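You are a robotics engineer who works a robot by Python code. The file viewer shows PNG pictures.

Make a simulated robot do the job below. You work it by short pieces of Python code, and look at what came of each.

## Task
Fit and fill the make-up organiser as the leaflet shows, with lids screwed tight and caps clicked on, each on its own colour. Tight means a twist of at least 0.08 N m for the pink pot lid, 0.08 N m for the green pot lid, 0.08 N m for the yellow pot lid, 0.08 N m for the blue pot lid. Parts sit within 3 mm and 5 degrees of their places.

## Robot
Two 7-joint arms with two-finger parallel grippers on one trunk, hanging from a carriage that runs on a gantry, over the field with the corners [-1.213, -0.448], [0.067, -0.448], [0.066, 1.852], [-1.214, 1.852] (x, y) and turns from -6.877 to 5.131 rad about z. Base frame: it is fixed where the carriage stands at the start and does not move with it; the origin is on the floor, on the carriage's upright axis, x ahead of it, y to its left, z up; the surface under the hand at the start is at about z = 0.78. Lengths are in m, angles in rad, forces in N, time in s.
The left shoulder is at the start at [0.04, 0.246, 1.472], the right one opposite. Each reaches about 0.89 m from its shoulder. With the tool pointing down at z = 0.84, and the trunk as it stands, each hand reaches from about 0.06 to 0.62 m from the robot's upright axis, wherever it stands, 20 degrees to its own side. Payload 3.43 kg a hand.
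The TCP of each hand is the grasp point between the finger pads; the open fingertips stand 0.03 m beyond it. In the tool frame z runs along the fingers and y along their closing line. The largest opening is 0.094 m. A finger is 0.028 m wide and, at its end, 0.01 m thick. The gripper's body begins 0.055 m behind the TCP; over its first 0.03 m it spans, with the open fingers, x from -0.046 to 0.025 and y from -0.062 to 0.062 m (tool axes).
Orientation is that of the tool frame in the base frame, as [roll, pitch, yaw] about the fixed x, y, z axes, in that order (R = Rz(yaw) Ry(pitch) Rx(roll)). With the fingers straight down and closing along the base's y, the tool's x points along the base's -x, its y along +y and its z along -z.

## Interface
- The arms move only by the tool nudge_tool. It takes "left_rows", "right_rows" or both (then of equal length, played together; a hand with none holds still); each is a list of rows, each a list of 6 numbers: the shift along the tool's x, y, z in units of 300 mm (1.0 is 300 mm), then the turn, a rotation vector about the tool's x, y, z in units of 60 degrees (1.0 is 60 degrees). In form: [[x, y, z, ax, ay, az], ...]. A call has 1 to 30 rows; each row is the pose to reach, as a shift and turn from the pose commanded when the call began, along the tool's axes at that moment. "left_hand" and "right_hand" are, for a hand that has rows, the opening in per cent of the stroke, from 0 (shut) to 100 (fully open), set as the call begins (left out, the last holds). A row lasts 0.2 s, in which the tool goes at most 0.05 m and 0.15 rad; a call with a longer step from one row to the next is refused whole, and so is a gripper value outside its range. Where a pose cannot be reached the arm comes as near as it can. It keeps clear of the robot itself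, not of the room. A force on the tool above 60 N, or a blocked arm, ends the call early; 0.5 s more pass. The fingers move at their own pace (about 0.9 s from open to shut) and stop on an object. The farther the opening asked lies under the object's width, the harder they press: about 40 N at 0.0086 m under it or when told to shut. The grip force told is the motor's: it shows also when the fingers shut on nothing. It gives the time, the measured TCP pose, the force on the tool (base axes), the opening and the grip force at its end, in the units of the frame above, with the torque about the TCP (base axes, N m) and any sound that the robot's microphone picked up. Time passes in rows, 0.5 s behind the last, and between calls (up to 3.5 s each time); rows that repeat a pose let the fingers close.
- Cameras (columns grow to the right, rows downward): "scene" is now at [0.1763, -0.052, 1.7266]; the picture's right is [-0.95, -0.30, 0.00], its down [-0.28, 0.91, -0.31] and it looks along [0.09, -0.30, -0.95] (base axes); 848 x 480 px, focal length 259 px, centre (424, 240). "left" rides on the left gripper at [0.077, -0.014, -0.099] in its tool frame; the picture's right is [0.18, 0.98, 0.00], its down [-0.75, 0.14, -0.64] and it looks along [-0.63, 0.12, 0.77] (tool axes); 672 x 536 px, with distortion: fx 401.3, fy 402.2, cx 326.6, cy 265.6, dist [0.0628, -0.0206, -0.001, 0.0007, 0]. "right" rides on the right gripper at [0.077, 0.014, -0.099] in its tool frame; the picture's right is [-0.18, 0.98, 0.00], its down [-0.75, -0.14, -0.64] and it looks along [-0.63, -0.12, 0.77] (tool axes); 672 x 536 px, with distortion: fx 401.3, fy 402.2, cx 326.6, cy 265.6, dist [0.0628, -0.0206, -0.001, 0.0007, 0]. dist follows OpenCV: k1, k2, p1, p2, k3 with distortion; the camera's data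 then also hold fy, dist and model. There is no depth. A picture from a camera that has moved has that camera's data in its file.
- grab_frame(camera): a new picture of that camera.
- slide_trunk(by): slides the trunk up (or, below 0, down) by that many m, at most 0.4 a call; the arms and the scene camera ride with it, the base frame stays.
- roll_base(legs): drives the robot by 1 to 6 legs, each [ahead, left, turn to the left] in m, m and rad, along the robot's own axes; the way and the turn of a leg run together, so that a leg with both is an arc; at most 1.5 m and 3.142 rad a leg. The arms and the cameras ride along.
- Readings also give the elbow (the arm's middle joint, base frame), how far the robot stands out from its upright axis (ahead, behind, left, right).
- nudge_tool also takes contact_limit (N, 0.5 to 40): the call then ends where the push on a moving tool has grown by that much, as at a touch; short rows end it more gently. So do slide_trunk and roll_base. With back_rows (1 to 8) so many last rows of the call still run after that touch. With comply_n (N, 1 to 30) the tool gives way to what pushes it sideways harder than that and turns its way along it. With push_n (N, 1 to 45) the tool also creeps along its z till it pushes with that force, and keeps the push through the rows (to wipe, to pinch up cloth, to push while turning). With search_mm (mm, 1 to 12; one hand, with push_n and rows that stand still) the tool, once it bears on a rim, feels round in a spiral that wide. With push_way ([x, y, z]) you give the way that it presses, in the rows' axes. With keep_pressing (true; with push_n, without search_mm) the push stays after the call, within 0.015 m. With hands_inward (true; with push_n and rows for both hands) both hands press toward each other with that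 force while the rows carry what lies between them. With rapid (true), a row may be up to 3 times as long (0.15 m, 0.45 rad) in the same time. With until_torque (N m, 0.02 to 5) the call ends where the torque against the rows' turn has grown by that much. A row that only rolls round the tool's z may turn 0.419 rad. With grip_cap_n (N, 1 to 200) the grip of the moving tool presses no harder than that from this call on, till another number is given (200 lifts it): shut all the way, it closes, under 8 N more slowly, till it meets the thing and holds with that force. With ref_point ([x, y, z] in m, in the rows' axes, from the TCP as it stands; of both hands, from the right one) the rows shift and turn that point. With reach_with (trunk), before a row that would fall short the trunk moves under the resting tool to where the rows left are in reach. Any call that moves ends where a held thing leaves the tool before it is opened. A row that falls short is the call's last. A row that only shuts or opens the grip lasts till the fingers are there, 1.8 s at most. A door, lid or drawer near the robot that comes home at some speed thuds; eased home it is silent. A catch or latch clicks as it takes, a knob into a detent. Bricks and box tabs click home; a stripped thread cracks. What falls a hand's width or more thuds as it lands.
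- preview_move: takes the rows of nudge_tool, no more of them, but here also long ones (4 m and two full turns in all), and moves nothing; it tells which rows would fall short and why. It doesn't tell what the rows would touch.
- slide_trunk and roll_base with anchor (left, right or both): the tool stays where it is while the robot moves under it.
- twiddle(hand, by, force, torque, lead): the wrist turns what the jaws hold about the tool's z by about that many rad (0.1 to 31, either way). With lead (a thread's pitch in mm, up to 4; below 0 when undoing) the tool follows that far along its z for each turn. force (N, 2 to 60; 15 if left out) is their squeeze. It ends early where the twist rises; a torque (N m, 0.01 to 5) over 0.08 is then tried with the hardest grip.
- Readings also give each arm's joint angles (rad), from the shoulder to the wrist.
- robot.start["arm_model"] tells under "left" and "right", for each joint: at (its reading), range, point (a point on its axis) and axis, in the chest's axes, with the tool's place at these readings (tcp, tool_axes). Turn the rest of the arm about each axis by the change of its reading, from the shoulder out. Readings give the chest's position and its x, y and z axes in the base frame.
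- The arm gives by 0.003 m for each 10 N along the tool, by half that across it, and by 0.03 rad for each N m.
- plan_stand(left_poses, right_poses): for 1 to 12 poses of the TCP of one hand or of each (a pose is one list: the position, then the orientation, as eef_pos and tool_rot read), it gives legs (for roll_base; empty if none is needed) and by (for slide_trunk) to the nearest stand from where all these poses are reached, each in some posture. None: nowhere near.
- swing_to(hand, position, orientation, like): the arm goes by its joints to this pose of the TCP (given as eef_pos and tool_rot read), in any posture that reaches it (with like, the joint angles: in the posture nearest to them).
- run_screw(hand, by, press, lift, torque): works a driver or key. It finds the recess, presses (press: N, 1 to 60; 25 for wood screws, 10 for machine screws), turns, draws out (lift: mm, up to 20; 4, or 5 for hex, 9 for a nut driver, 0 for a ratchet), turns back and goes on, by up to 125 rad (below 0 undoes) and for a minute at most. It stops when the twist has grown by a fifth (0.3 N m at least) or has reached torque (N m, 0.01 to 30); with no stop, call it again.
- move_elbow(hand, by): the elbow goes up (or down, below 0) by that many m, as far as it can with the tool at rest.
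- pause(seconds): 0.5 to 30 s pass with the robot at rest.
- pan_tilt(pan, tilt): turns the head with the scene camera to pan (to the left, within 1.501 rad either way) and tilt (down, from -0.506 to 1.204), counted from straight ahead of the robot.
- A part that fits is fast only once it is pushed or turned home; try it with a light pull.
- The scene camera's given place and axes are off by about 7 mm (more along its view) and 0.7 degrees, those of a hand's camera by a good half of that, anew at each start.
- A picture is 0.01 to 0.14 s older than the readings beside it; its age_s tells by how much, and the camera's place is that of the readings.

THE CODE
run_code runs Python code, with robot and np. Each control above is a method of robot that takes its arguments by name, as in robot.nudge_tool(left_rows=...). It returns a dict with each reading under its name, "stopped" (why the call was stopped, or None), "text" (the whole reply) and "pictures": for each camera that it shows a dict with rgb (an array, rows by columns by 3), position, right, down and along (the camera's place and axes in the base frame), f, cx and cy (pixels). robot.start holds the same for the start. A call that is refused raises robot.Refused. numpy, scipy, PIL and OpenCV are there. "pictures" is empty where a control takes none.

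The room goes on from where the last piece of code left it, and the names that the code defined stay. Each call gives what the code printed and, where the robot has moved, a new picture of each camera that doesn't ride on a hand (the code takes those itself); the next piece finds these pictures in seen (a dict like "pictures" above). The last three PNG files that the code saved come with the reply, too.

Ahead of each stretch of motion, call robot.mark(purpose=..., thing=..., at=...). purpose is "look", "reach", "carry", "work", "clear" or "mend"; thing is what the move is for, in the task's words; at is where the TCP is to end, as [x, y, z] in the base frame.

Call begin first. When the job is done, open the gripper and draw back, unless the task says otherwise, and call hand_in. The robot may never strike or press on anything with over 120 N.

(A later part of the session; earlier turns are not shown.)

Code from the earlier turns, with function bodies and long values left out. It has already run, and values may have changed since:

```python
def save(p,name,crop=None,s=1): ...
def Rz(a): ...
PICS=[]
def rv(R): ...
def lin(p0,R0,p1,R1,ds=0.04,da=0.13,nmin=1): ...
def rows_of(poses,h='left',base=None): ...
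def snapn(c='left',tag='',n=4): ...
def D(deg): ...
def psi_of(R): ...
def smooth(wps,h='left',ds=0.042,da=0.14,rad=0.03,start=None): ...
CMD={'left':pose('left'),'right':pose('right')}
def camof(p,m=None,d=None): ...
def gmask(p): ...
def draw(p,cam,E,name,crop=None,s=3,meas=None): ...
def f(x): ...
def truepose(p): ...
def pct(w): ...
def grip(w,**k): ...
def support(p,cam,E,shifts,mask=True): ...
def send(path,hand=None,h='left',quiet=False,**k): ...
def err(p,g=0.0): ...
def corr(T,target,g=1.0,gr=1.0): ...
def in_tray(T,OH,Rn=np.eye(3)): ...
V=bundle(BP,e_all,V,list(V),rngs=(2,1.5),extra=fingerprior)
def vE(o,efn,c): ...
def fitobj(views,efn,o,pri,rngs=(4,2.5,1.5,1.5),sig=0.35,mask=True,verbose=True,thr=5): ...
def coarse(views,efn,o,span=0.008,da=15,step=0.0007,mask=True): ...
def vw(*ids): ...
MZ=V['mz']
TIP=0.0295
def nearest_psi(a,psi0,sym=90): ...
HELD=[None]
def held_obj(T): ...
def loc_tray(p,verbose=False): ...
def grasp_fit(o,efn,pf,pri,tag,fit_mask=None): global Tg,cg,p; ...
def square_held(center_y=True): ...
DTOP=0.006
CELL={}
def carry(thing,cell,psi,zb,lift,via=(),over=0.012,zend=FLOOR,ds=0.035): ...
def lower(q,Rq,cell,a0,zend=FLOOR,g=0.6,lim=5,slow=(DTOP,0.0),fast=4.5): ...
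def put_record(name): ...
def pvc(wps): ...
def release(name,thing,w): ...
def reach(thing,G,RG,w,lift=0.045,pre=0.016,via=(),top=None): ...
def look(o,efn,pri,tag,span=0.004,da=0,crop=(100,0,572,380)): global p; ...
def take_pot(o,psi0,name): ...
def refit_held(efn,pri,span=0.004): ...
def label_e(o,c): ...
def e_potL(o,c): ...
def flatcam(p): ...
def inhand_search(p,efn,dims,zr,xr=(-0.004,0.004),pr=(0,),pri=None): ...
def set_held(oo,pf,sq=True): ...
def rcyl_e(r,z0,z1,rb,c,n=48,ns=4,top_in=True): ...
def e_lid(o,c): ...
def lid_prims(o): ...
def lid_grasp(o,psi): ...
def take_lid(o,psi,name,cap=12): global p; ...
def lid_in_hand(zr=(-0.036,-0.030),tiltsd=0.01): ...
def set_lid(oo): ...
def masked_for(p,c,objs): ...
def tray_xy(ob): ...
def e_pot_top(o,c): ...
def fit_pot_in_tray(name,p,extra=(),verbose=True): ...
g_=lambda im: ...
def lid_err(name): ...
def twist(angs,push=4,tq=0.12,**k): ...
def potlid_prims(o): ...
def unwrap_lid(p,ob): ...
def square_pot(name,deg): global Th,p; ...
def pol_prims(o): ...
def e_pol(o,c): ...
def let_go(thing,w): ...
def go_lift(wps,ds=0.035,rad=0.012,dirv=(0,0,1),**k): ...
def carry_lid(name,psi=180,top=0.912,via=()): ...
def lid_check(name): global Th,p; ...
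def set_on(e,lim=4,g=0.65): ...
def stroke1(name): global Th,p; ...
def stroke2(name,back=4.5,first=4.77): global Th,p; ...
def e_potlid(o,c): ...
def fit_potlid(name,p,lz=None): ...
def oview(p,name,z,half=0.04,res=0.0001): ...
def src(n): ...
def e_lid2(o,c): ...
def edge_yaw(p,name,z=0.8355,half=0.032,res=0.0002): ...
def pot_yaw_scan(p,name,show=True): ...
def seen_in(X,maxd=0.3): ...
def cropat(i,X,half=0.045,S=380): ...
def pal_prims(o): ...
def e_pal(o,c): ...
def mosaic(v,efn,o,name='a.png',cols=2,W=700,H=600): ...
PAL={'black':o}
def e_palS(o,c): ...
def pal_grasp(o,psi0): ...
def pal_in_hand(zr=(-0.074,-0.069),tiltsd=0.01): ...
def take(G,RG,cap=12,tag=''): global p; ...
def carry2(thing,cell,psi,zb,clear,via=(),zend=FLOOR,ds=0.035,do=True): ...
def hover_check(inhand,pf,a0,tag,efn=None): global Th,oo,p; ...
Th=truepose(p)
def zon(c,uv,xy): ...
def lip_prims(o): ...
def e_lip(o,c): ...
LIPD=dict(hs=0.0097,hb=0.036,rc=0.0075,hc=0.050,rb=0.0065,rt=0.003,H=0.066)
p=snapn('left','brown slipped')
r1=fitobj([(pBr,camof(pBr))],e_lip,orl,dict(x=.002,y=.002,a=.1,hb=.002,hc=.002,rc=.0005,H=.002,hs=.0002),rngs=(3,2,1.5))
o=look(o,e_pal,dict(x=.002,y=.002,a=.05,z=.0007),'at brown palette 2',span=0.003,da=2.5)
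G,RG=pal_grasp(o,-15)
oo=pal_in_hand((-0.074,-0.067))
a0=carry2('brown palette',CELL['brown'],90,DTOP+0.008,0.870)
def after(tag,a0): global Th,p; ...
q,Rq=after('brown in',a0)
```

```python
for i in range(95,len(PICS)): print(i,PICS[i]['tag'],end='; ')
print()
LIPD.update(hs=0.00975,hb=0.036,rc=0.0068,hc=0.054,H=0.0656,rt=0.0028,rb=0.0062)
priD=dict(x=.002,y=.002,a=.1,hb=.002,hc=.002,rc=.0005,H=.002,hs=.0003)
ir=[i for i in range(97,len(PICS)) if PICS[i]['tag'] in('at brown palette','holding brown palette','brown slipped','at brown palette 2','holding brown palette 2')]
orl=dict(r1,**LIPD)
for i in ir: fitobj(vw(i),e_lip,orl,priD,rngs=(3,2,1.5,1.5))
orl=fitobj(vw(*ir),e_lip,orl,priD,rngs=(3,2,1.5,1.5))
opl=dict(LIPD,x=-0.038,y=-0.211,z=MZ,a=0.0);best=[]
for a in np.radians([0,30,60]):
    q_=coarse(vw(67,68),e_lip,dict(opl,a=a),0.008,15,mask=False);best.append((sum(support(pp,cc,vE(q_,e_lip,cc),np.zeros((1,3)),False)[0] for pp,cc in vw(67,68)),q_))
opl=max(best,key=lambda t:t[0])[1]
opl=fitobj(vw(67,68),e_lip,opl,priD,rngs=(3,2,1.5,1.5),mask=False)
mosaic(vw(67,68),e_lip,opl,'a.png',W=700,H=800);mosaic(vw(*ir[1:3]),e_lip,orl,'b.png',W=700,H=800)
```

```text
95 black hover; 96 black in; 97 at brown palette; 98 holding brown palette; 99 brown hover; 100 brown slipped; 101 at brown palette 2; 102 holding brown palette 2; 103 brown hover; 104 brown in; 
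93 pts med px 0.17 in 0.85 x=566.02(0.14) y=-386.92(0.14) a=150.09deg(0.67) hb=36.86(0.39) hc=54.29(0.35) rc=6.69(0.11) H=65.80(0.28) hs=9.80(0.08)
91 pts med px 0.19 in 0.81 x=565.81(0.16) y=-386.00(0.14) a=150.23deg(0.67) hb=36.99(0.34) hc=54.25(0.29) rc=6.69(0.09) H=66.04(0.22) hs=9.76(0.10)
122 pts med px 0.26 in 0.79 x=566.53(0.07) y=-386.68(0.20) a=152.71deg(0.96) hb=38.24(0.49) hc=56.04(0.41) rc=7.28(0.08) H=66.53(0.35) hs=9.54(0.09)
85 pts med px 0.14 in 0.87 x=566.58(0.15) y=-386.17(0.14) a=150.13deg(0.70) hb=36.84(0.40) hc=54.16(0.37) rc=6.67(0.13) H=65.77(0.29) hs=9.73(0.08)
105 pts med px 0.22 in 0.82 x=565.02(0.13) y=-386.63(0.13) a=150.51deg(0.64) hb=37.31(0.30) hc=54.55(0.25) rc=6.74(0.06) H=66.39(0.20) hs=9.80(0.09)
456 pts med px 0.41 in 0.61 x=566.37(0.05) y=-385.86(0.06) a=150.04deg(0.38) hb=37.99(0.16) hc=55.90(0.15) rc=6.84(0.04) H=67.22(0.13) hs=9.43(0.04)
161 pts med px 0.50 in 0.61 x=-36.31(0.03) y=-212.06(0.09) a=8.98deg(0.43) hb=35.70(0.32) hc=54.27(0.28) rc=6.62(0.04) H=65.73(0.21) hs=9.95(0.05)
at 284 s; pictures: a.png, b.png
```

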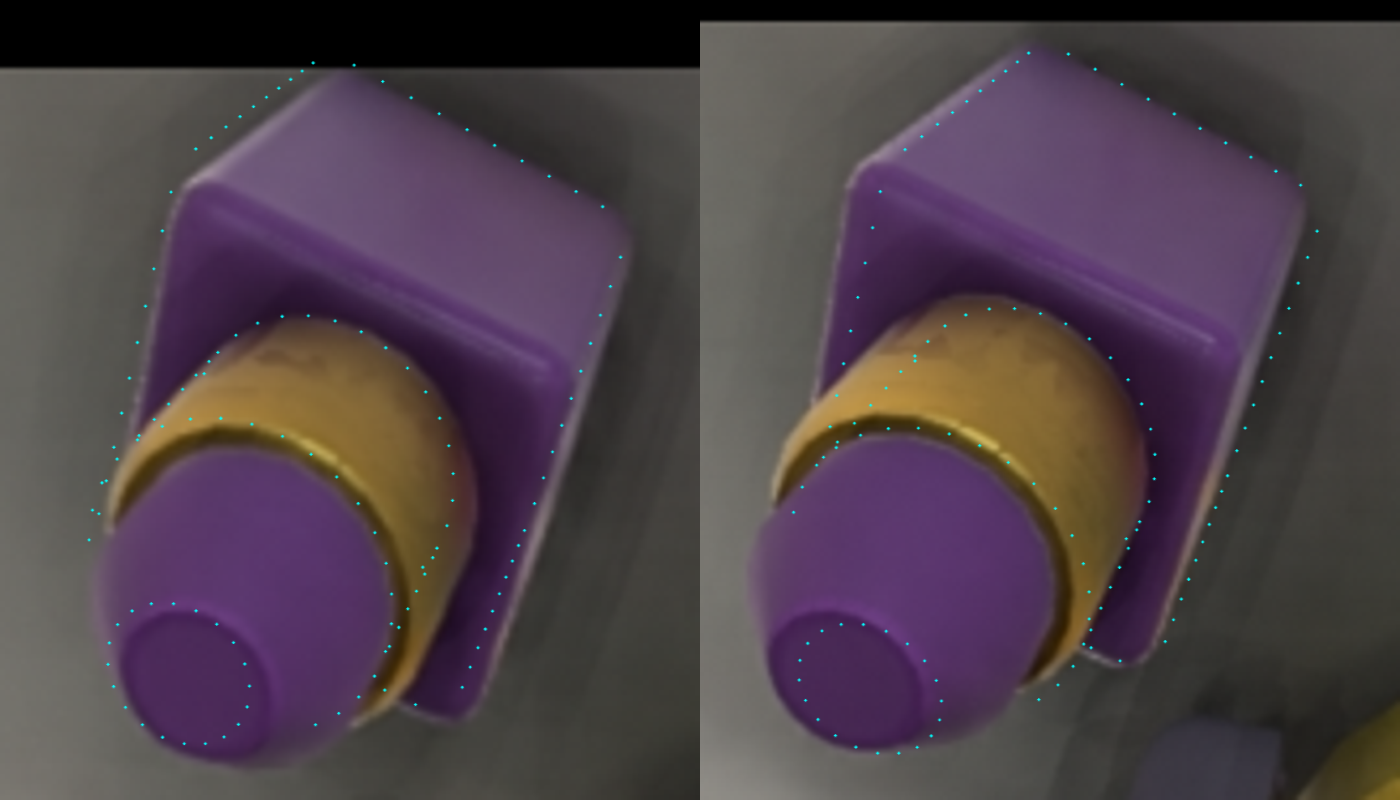

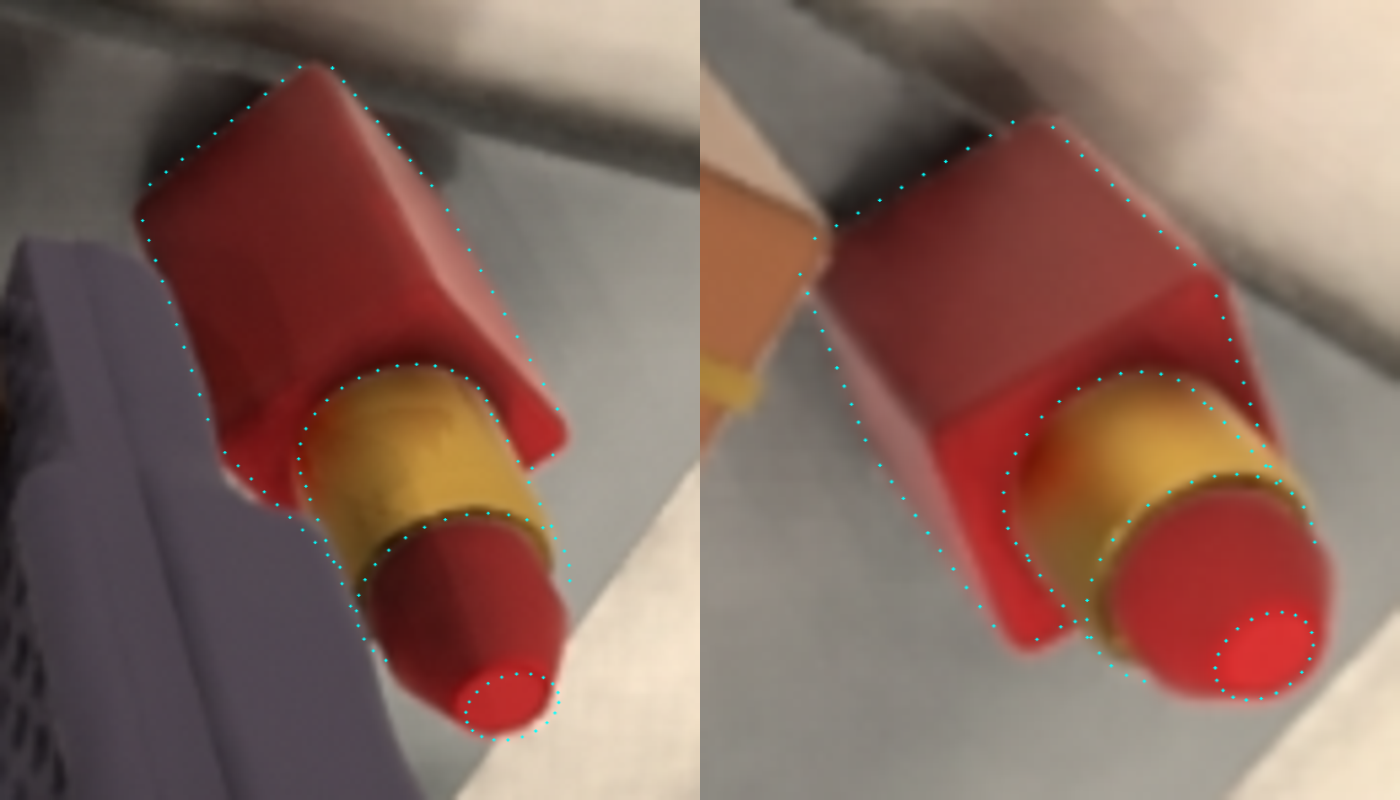

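```python
for i in (67,68): t_=fitobj(vw(i),e_lip,opl,priD,rngs=(4,3,2,1.5),mask=False)
LIPD.update(hs=0.00975,hb=0.0368,rc=0.0067,hc=0.0543,H=0.066,rt=0.0028,rb=0.0062)
LIP={'red':dict(LIPD,x=0.566,y=-0.3866,z=MZ,a=np.radians(150.2)),'purple':dict(LIPD,x=opl['x'],y=opl['y'],z=MZ,a=opl['a'])}
LGZ=0.0303
def lip_grasp(o,psi0): return np.array([o['x'],o['y'],o['z']+LGZ+TIP]),D(nearest_psi(o['a'],psi0,90))
o=LIP['red'];G,RG=lip_grasp(o,60);c,Rc=CMD['left']
t=robot.preview_move(left_rows=rows_of([(np.r_[c[:2],0.912],Rc),(np.r_[G[:2],0.912],RG),(G-[0,0,.003],RG)],'left',CMD['left']))['text'];print(t)
if t.startswith('every'):
    release('brown','brown palette',0.053)
    robot.mark(purpose='reach',thing='red lipstick',at=G.tolist())
    path=smooth([(np.r_[c[:2],0.912],Rc),(np.r_[G[:2],0.912],RG),(G+[0,0,0.024],RG)],'left',0.04,0.14,0.016,start=CMD['left'])
    k=next(i for i,x in enumerate(path) if x[0][2]>0.895);print(k,len(path))
    send(path,hand=pct(0.053))
    o=look(o,e_lip,dict(x=.002,y=.002,a=.03,z=.0007),'at red lipstick',span=0.003)
```

```text
111 pts med px 0.32 in 0.67 x=-35.51(0.03) y=-211.85(0.10) a=9.57deg(0.44) hb=36.54(0.37) hc=55.39(0.29) rc=6.89(0.04) H=66.46(0.26) hs=9.82(0.05)
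106 pts med px 0.25 in 0.74 x=-36.98(0.03) y=-212.14(0.09) a=11.17deg(0.32) hb=36.71(0.28) hc=54.96(0.24) rc=6.97(0.04) H=66.15(0.17) hs=9.90(0.04)
every row is in reach
1 13
t 287.6 p [ 0.5664 -0.387   0.8699] psi 60.10 F [0.0, -0.7, 0.4] M [0.01, -0.01, 0.01] w 0.053 gf 0.0 q [0.258, 0.826, -0.588, 0.777, -0.89, -0.333, 0.59]
   meas-cmd mm [ 0.4  -0.4  -0.95] mrad [-0.4  3.2 -1.7] chest z 1.5408
true [ 0.5675 -0.3867  0.8698] psi 60.04 | true-cmd mm [ 1.53 -0.05 -1.01] mrad [-0.5  2.6 -2.9]
120 pts med px 0.36 in 0.79 x=565.89(0.08) y=-387.00(0.19) a=151.32deg(0.48) z=786.78(0.35)
at 288 s; pictures: scene, a.png
```

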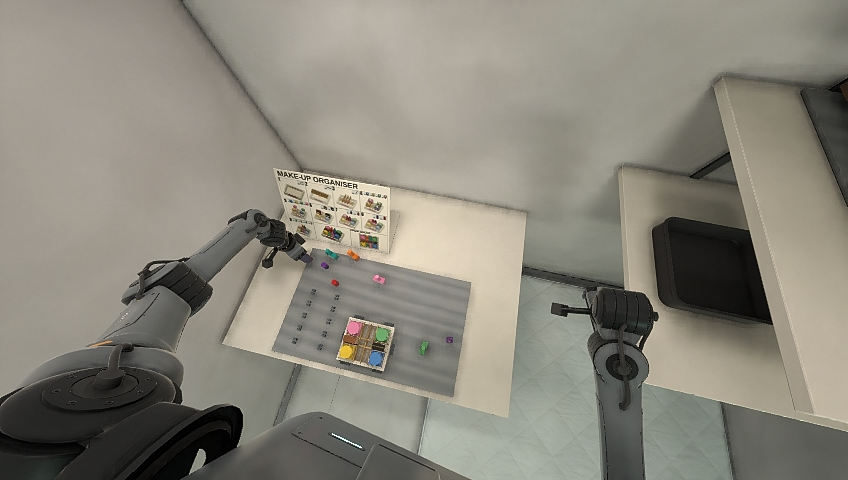

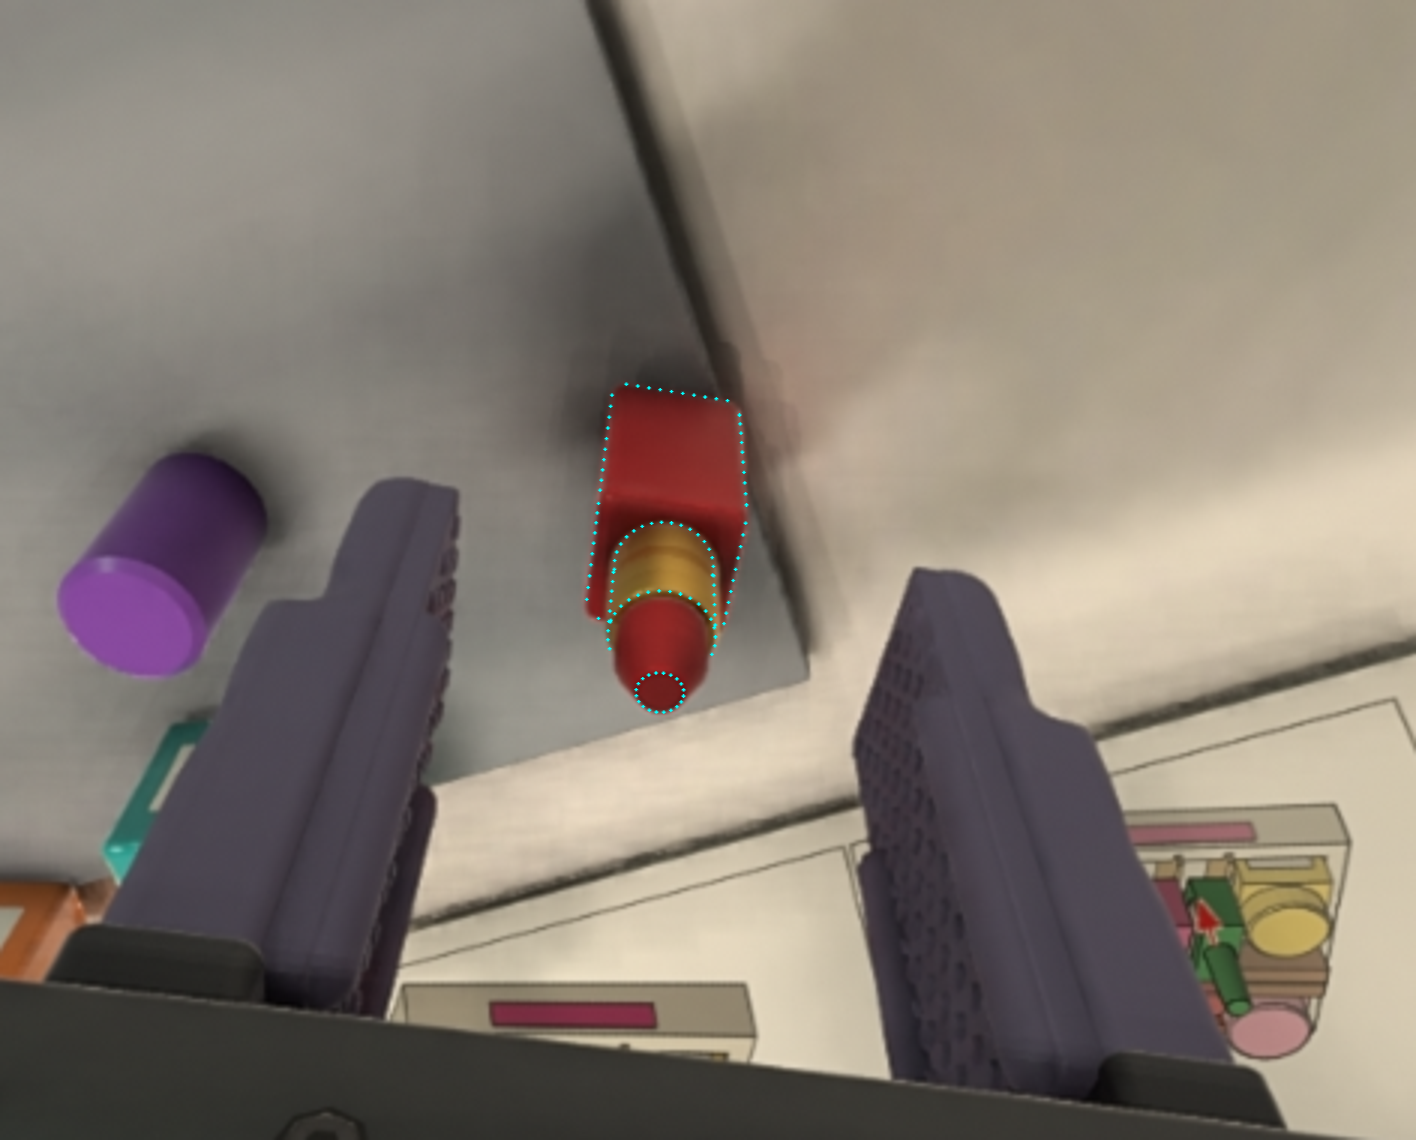

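```python
def take(G,RG,cap=25,tag='',w=None):
    global p
    send(lin(*CMD['left'],*corr(truepose(p),(G,RG),0.7,0.5),ds=0.010),hand=None if w is None else pct(w),quiet=True)
    grip(0,grip_cap_n=cap);p=snapn('left','holding '+tag);p['d']=np.zeros(6)
def lip_in_hand(zr=(-0.064,-0.056),tiltsd=0.02):
    oo,c=inhand_search(p,e_lip,LIPD,zr,pri=dict(x=.002,y=.0007,z=.002,ry=tiltsd,a=.005,rx=.005))
    draw(p,c,vE(oo,e_lip,c),'b.png',(250,110,410,330),4);return oo
LIP['red']=o;iRl=len(PICS)-1;G,RG=lip_grasp(o,60);take(G,RG,tag='red lipstick',w=0.030)
oo=lip_in_hand();set_held(oo,lip_prims)
```

```text
t 289.6 p [ 0.566  -0.3859  0.8469] psi 60.73 F [0.1, -0.4, 0.2] M [-0.02, -0.02, 0.0] w 0.019 gf 23.6 q [0.323, 0.75, -0.625, 0.607, -0.84, -0.307, 0.51]
   meas-cmd mm [ 0.77  0.96 -0.44] mrad [ 4.7 -5.  -1.2] chest z 1.5408
81 pts med px 0.32 in 0.77 x=-1.70(0.29) y=0.12(0.14) z=-61.05(0.69) ry=-0.57(4.64) a=0.08deg(0.27) rx=6.54(2.47)
at 290 s; pictures: scene, b.png
```

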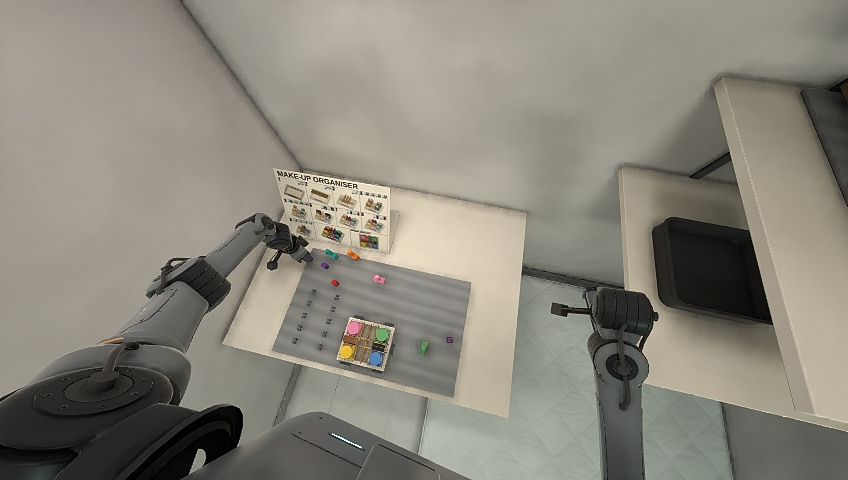

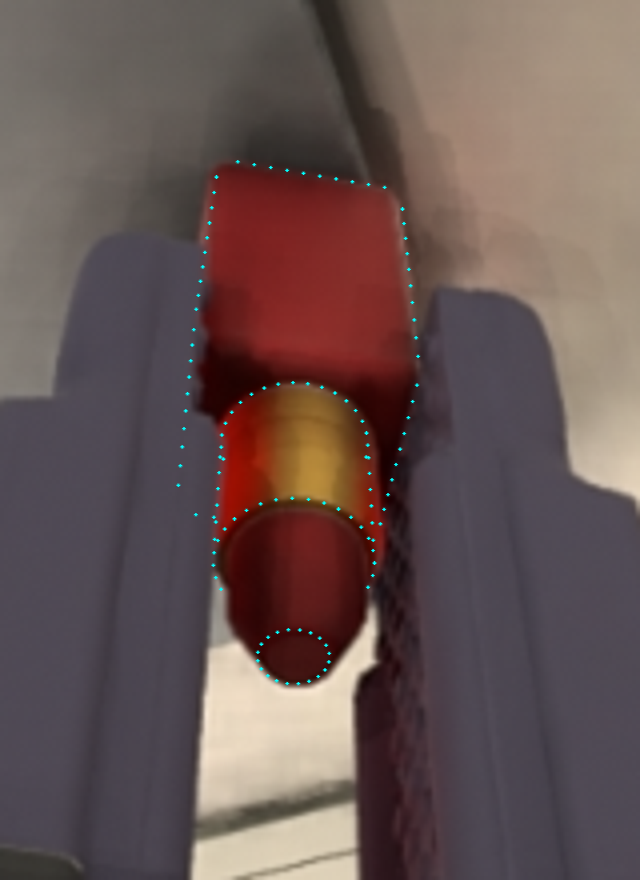

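```python
LIPD.update(rc=0.00695)
def refit_hand(efn,oo,z,zsd=0.0004,tiltsd=0.02,crop=(250,110,410,330),s=4,mask=True,extra=None):
    c=flatcam(p);oo=dict(oo);oo['x']+=0.45*(z-oo['z']);oo['z']=z
    pri=dict(x=.002,y=.0005,z=zsd,ry=tiltsd,rx=.005);pri.update(extra or {})
    oo=fitobj([(p,c)],efn,oo,pri,rngs=(2,1.5,1.5),mask=mask);draw(p,c,vE(oo,efn,c),'b.png',crop,s);return oo
oo.update(LIPD);oo=refit_hand(e_lip,oo,-0.0600);set_held(oo,lip_prims)
CELL['red']=(0.013,0.0);CELL['purple']=(-0.013,0.0)
for ps in(180,0):
    try: carry2('red lipstick',CELL['red'],ps,DTOP+0.008,0.872,do=False)
    except AssertionError: pass
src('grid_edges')
```

```text
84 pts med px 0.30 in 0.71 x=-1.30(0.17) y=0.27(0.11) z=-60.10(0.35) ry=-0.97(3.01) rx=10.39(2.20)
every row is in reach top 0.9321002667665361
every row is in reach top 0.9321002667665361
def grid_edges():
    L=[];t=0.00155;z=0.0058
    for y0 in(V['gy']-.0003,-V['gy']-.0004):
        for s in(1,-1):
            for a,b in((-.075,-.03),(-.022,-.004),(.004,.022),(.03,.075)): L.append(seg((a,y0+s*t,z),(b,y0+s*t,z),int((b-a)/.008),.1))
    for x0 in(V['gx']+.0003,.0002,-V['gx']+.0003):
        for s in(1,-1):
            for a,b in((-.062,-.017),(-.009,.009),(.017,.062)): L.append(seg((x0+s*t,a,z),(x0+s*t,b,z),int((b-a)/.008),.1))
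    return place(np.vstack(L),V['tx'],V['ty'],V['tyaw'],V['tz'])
at 290 s; pictures: scene, b.png
```

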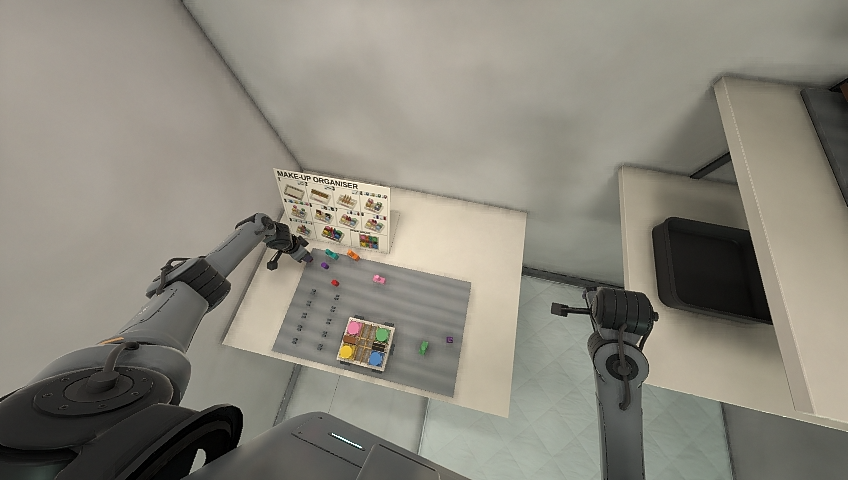

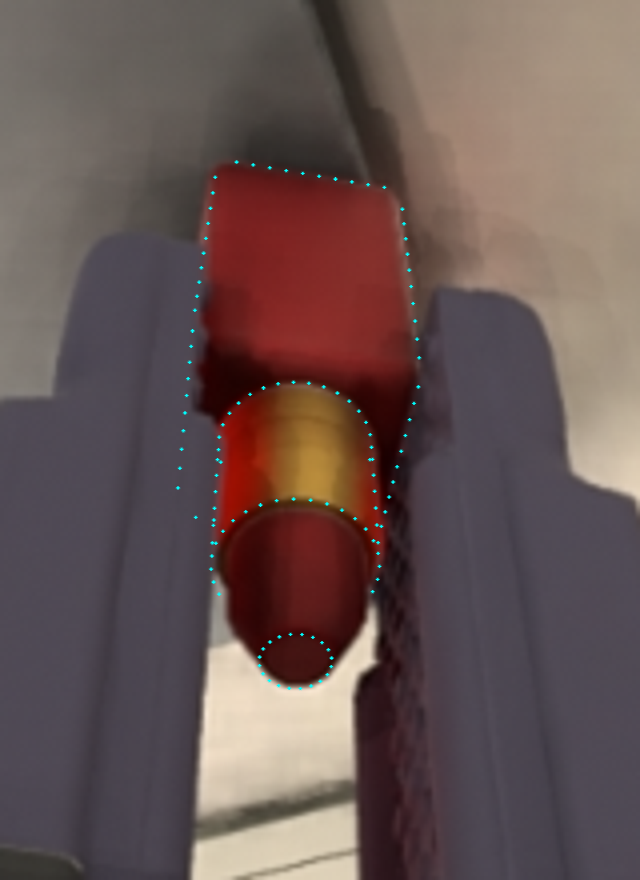

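```python
a0=carry2('red lipstick',CELL['red'],180,DTOP+0.008,0.872)
oo0=dict(oo)
q,Rq=hover_check(lambda:refit_hand(e_lip,oo0,oo0['z'],0.0006),lip_prims,a0,'red lip hover')
```

```text
every row is in reach top 0.9321002667665361
t 294.5 p [ 0.2572 -0.136   0.8918] psi 179.91 F [0.4, -0.6, -0.9] M [0.0, 0.03, 0.01] w 0.019 gf 23.4 q [-0.611, 0.508, -0.438, 1.852, -0.248, -1.077, 2.573]
   meas-cmd mm [-0.76  0.46  0.22] mrad [ 2.6 -2.  -3.1] chest z 1.5407
88 pts med px 0.29 in 0.78 x=-1.25(0.20) y=0.20(0.09) z=-60.47(0.44) ry=-5.88(3.57) rx=10.43(2.09)
true [ 0.2572 -0.1362  0.8917] psi -179.99 | true-cmd mm [-0.74  0.27  0.08] mrad [ 1.6 -1.8 -1.4]
obj in tray mm [12.32  0.4  13.72] mrad [ 1.6  3.1 -1.4]  n 99 d [ 0.2 -0.6  0.3 -0.8 -0.1  1.1]
at 294 s; pictures: scene, b.png, a.png
```

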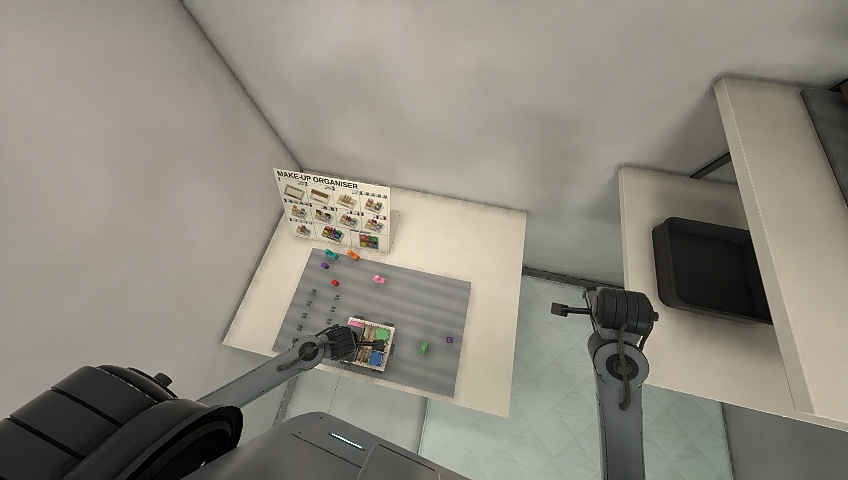

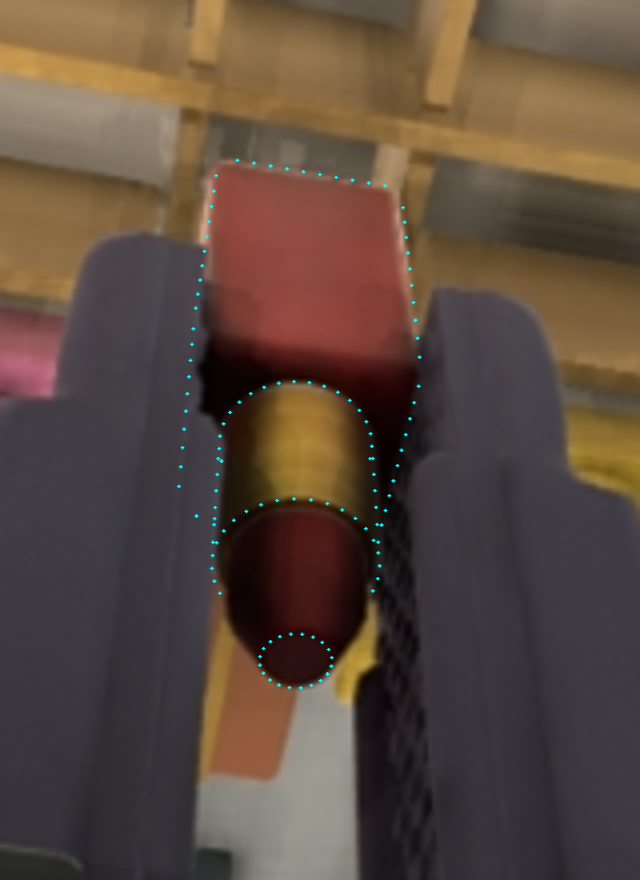

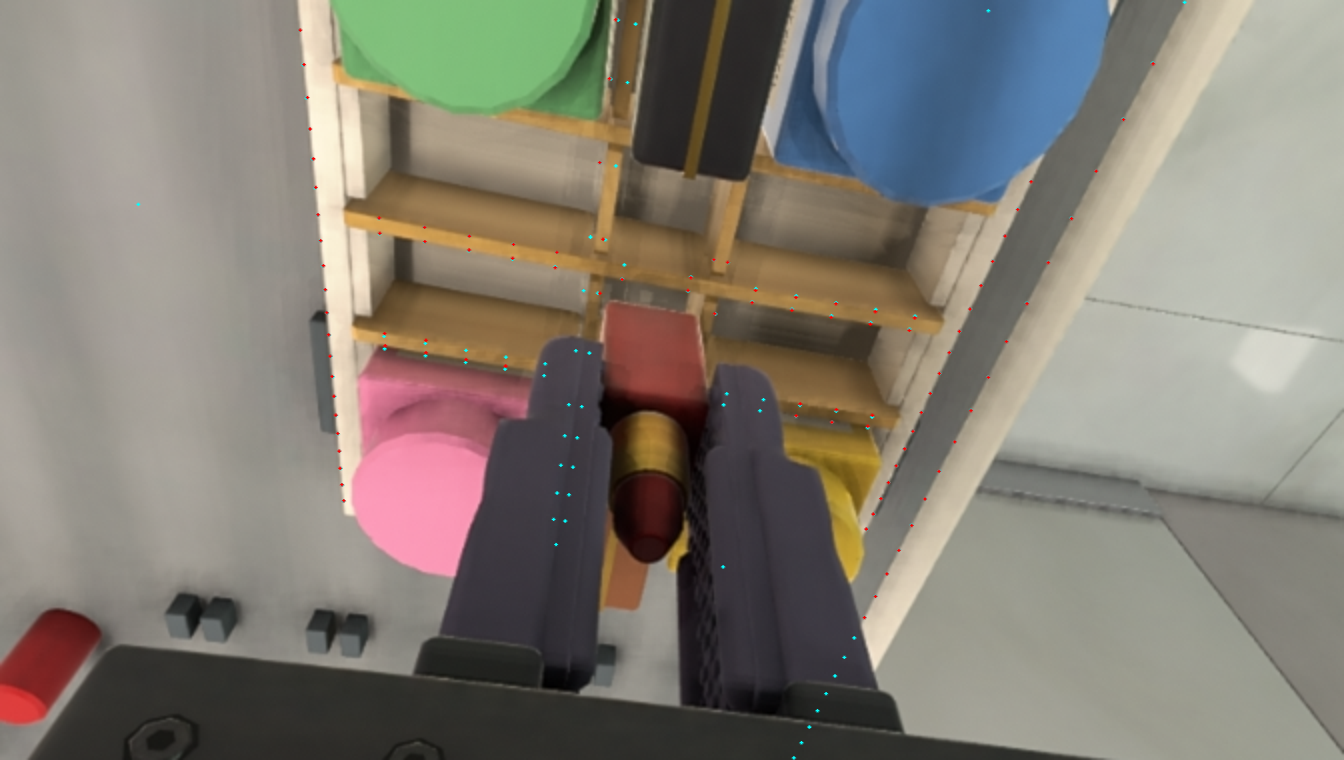

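```python
print(V['gx'],V['gy']);CELL['red']=(0.0131,-0.0002);CELL['purple']=(-0.0128,-0.0002)
r=lower(q,Rq,CELL['red'],a0,g=0.6,lim=4,slow=(DTOP,))
q,Rq=after('red lip in',a0)
```

```text
0.02600444231744315 0.013020140475902497
t 297.9 p [ 0.2574 -0.1359  0.8558] psi 179.91 F [-0.8, 0.2, 0.5] M [-0.02, 0.04, 0.01] w 0.019 gf 22.5 q [-0.545, 0.49, -0.494, 1.712, -0.201, -0.997, 2.546]
   >> ["stopped in row 15 (left hand): the force on the tool changed by as much as was asked; the commanded pose now lies on the row's line, as far along as the tool got"]
   meas-cmd mm [-1.03  0.92 -0.02] mrad [ 2.6 -2.  -3.6] chest z 1.5411
true [ 0.2578 -0.1368  0.8559] psi -179.99 | true-cmd mm [-0.62  0.05  0.07] mrad [ 1.4 -0.8 -1.9]
obj in tray [ 12.85  -0.19 -22.06] [ 1.4  4.1 -1.4]
at 298 s; pictures: scene, a.png
```

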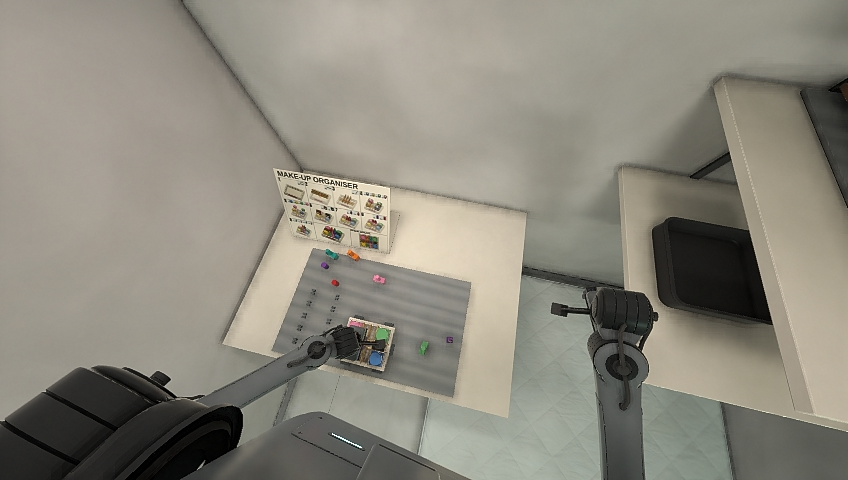

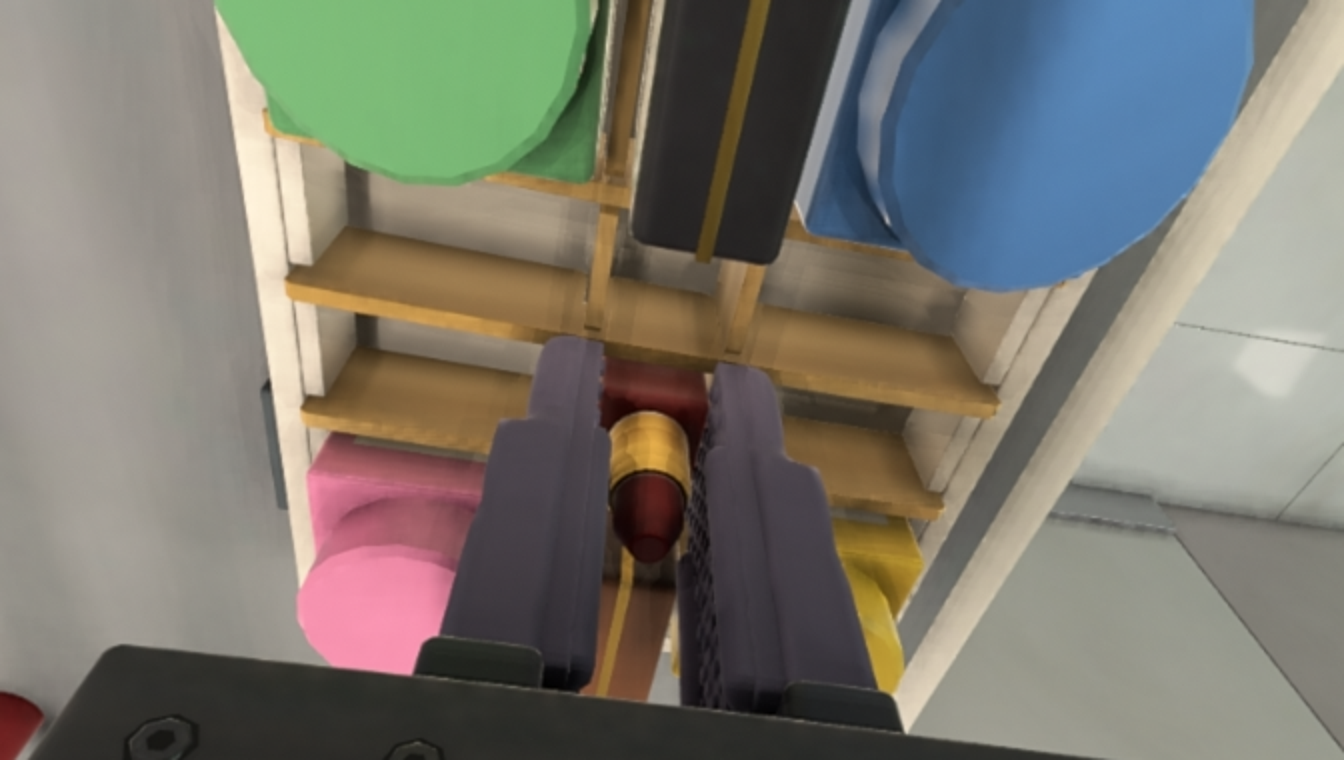

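```python
LIP['purple'].update(LIPD,x=-0.0362,y=-0.2120,a=np.radians(10.3))
o=LIP['purple'];G,RG=lip_grasp(o,185);c,Rc=CMD['left'];print(psi_of(RG))
w=[(np.r_[c[:2],0.918],Rc),(np.r_[G[:2],0.918],RG),(G+[0,0,0.024],RG)]
t=robot.preview_move(left_rows=rows_of(w+[(G-[0,0,.003],RG)],'left',CMD['left']))['text'];print(t)
def out_of_tray(w,hand=None,pre=(0.004,0.012,0.024),ds=0.04,rad=0.014):
    c,Rc=CMD['left'];P=[(c+[0,0,z],Rc) for z in pre]
    return send(P+smooth(w,'left',ds,0.14,rad,start=P[-1]),hand=hand)
if t.startswith('every'):
    release('red','red lipstick',0.032)
    robot.mark(purpose='reach',thing='purple lipstick',at=G.tolist())
    out_of_tray(w)
    o=look(o,e_lip,dict(x=.002,y=.002,a=.03,z=.0007),'at purple lipstick',span=0.003)
```

```text
-169.70000000000002
every row is in reach
t 302.4 p [-0.0379 -0.2121  0.8699] psi -169.88 F [-0.3, 0.5, 0.4] M [-0.02, -0.01, 0.0] w 0.032 gf 0.1 q [-0.044, -0.073, -0.925, 1.215, 0.246, -1.239, 2.571]
   meas-cmd mm [-1.7  -0.1  -0.95] mrad [ 1.9 -1.7 -3.2] chest z 1.5414
true [-0.0382 -0.2125  0.87  ] psi -169.90 | true-cmd mm [-1.98 -0.48 -0.85] mrad [ 2.1 -1.5 -3.4]
46 pts med px 0.33 in 0.70 x=-36.70(0.29) y=-211.15(0.15) a=10.70deg(1.30) z=787.04(0.49)
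at 302 s; pictures: scene, a.png
```

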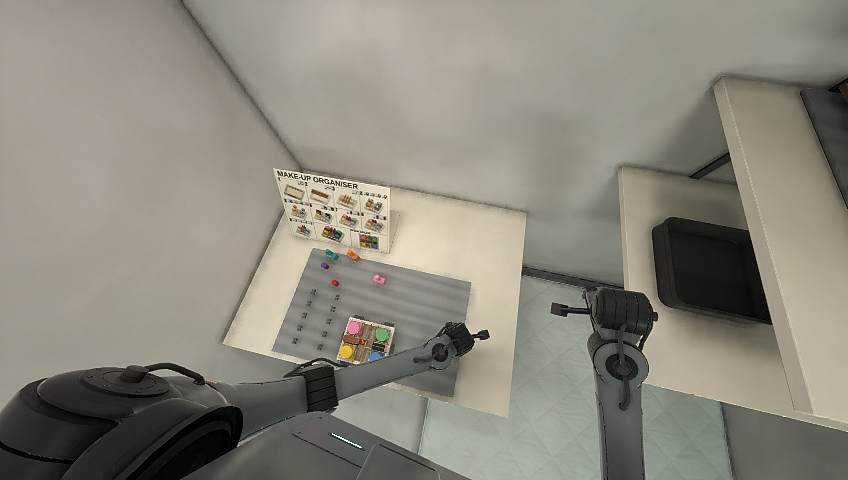

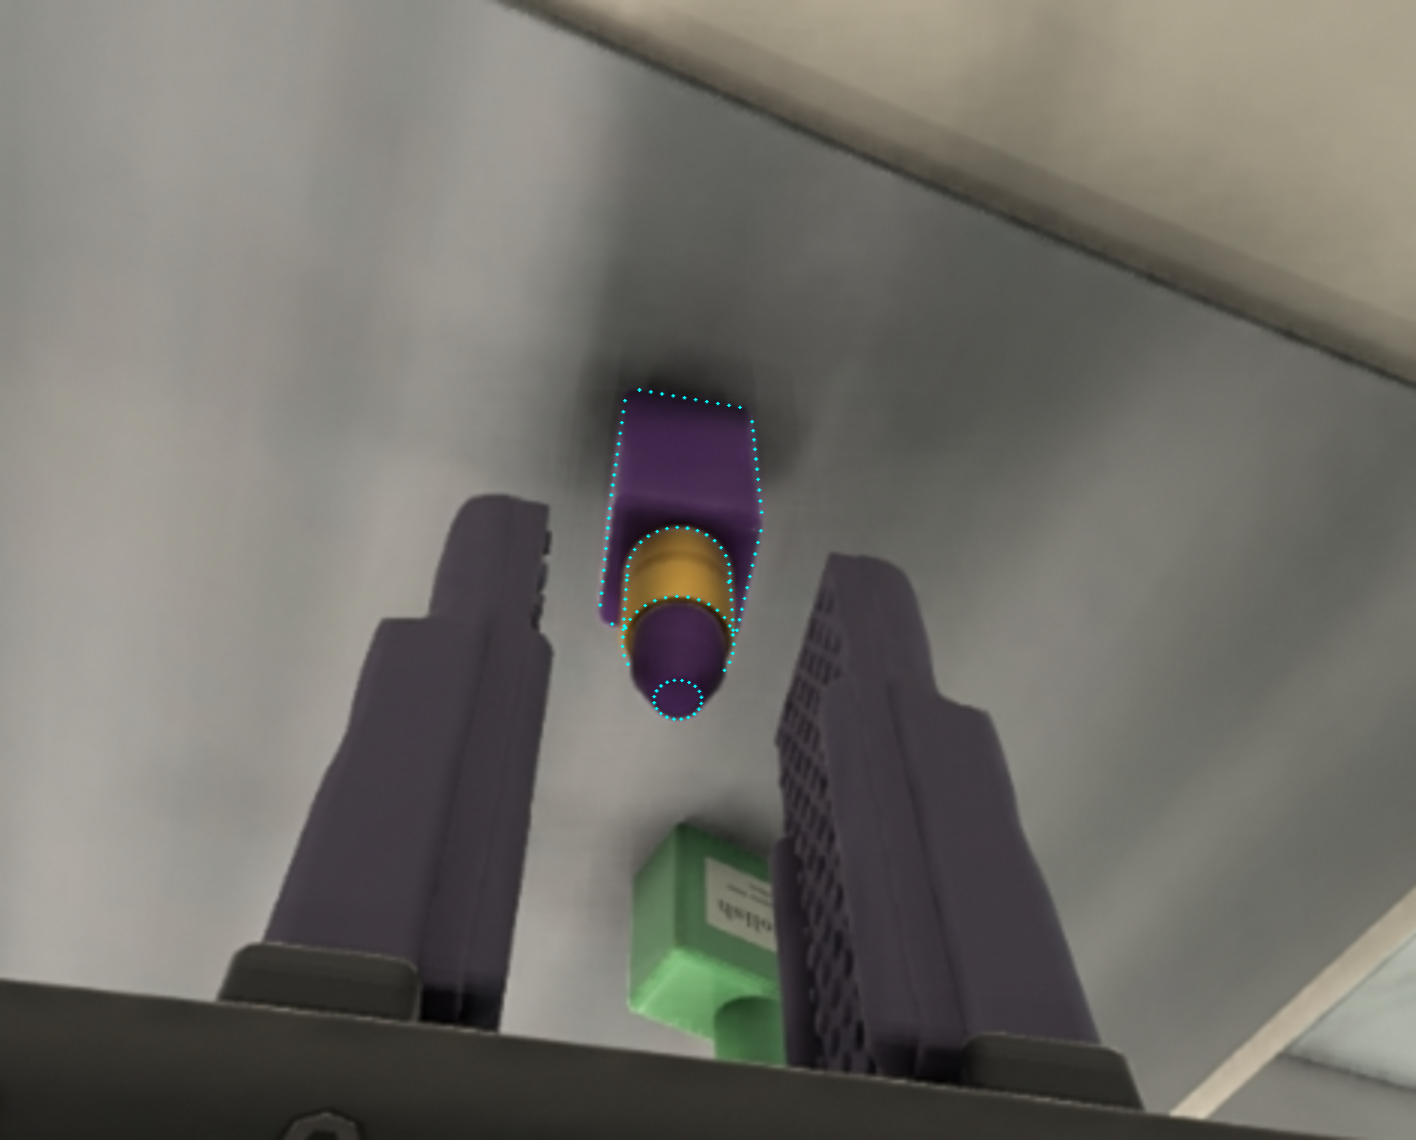

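```python
o=fitobj([(p,camof(p))],e_lip,o,dict(x=.002,y=.002,a=.03,z=.0005),rngs=(2,1.5),mask=False);LIP['purple']=o
G,RG=lip_grasp(o,185);G=G-RG[:,0]*0.0012
M19=gmask(PICS[[i for i,x in enumerate(PICS) if x['tag']=='red lip hover'][-1]]).copy()
take(G,RG,tag='purple lipstick');p['mask']=M19
oo=lip_in_hand();zk=o['z']-truepose(p)[0][2];print('kin z',zk);oo=refit_hand(e_lip,oo,zk);set_held(oo,lip_prims)
```

```text
121 pts med px 0.45 in 0.60 x=-36.86(0.20) y=-211.16(0.09) a=11.63deg(0.54) z=787.21(0.35)
t 304.5 p [-0.0353 -0.2095  0.8482] psi -168.91 F [-0.5, 0.1, -1.4] M [-0.02, -0.02, -0.02] w 0.0189 gf 22.4 q [-0.04, -0.101, -0.899, 1.119, 0.241, -1.166, 2.576]
   meas-cmd mm [-0.35  1.53  0.56] mrad [ 1.7 -3.2  1.4] chest z 1.5414
86 pts med px 0.42 in 0.60 x=1.84(0.26) y=0.08(0.13) z=-60.43(0.63) ry=-3.37(5.35) a=0.02deg(0.27) rx=1.08(2.42)
kin z -0.06060778299876224
85 pts med px 0.39 in 0.66 x=1.77(0.20) y=0.20(0.12) z=-60.66(0.34) ry=-5.22(3.94) rx=2.37(2.39)
at 305 s; pictures: scene, b.png
```

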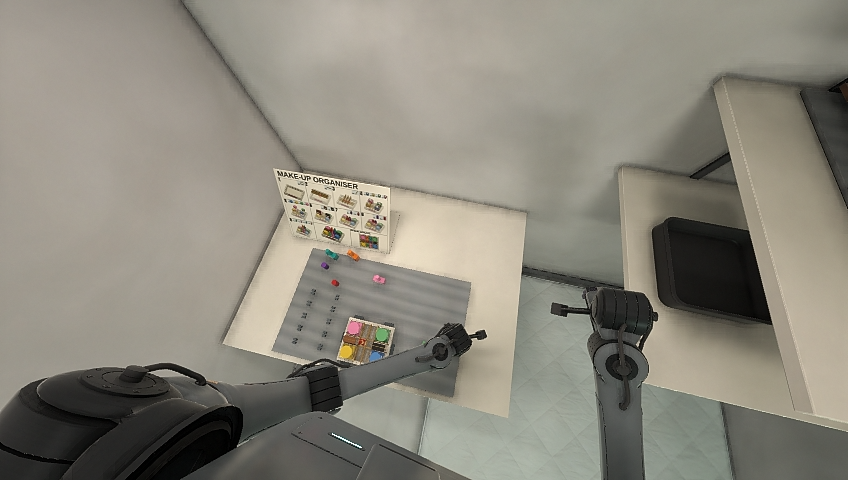

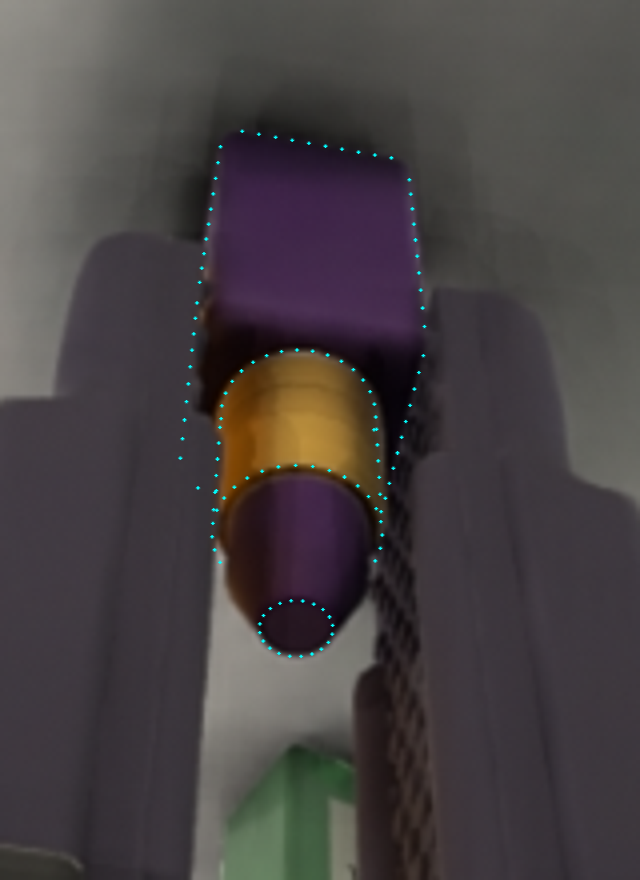

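```python
a0=carry2('purple lipstick',CELL['purple'],180,DTOP+0.008,0.877)
oo0=dict(oo)
def ih():
    p['mask']=M19;return refit_hand(e_lip,oo0,oo0['z'],0.0006)
q,Rq=hover_check(ih,lip_prims,a0,'purple lip hover')
```

```text
every row is in reach top 0.9376597359948774
t 308.2 p [ 0.2344 -0.1368  0.8932] psi -179.68 F [0.4, 0.0, 0.1] M [-0.04, 0.0, -0.01] w 0.0189 gf 22.1 q [-0.648, 0.361, -0.41, 1.847, -0.026, -1.124, 2.271]
   meas-cmd mm [-0.58 -0.07  1.05] mrad [ 0.6 -5.8  4.1] chest z 1.5415
81 pts med px 0.32 in 0.64 x=1.70(0.26) y=0.40(0.11) z=-60.68(0.45) ry=-1.14(5.73) rx=5.28(2.39)
true [ 0.2345 -0.1373  0.8927] psi -179.71 | true-cmd mm [-0.5  -0.58  0.59] mrad [ 0.5 -4.7  3.5]
obj in tray mm [-12.94  -0.86  14.56] mrad [ 0.5 -8.8  3.5]  n 93 d [-0.3 -0.8  0.4 -0.4  0.3  0.5]
at 308 s; pictures: scene, b.png, a.png
```

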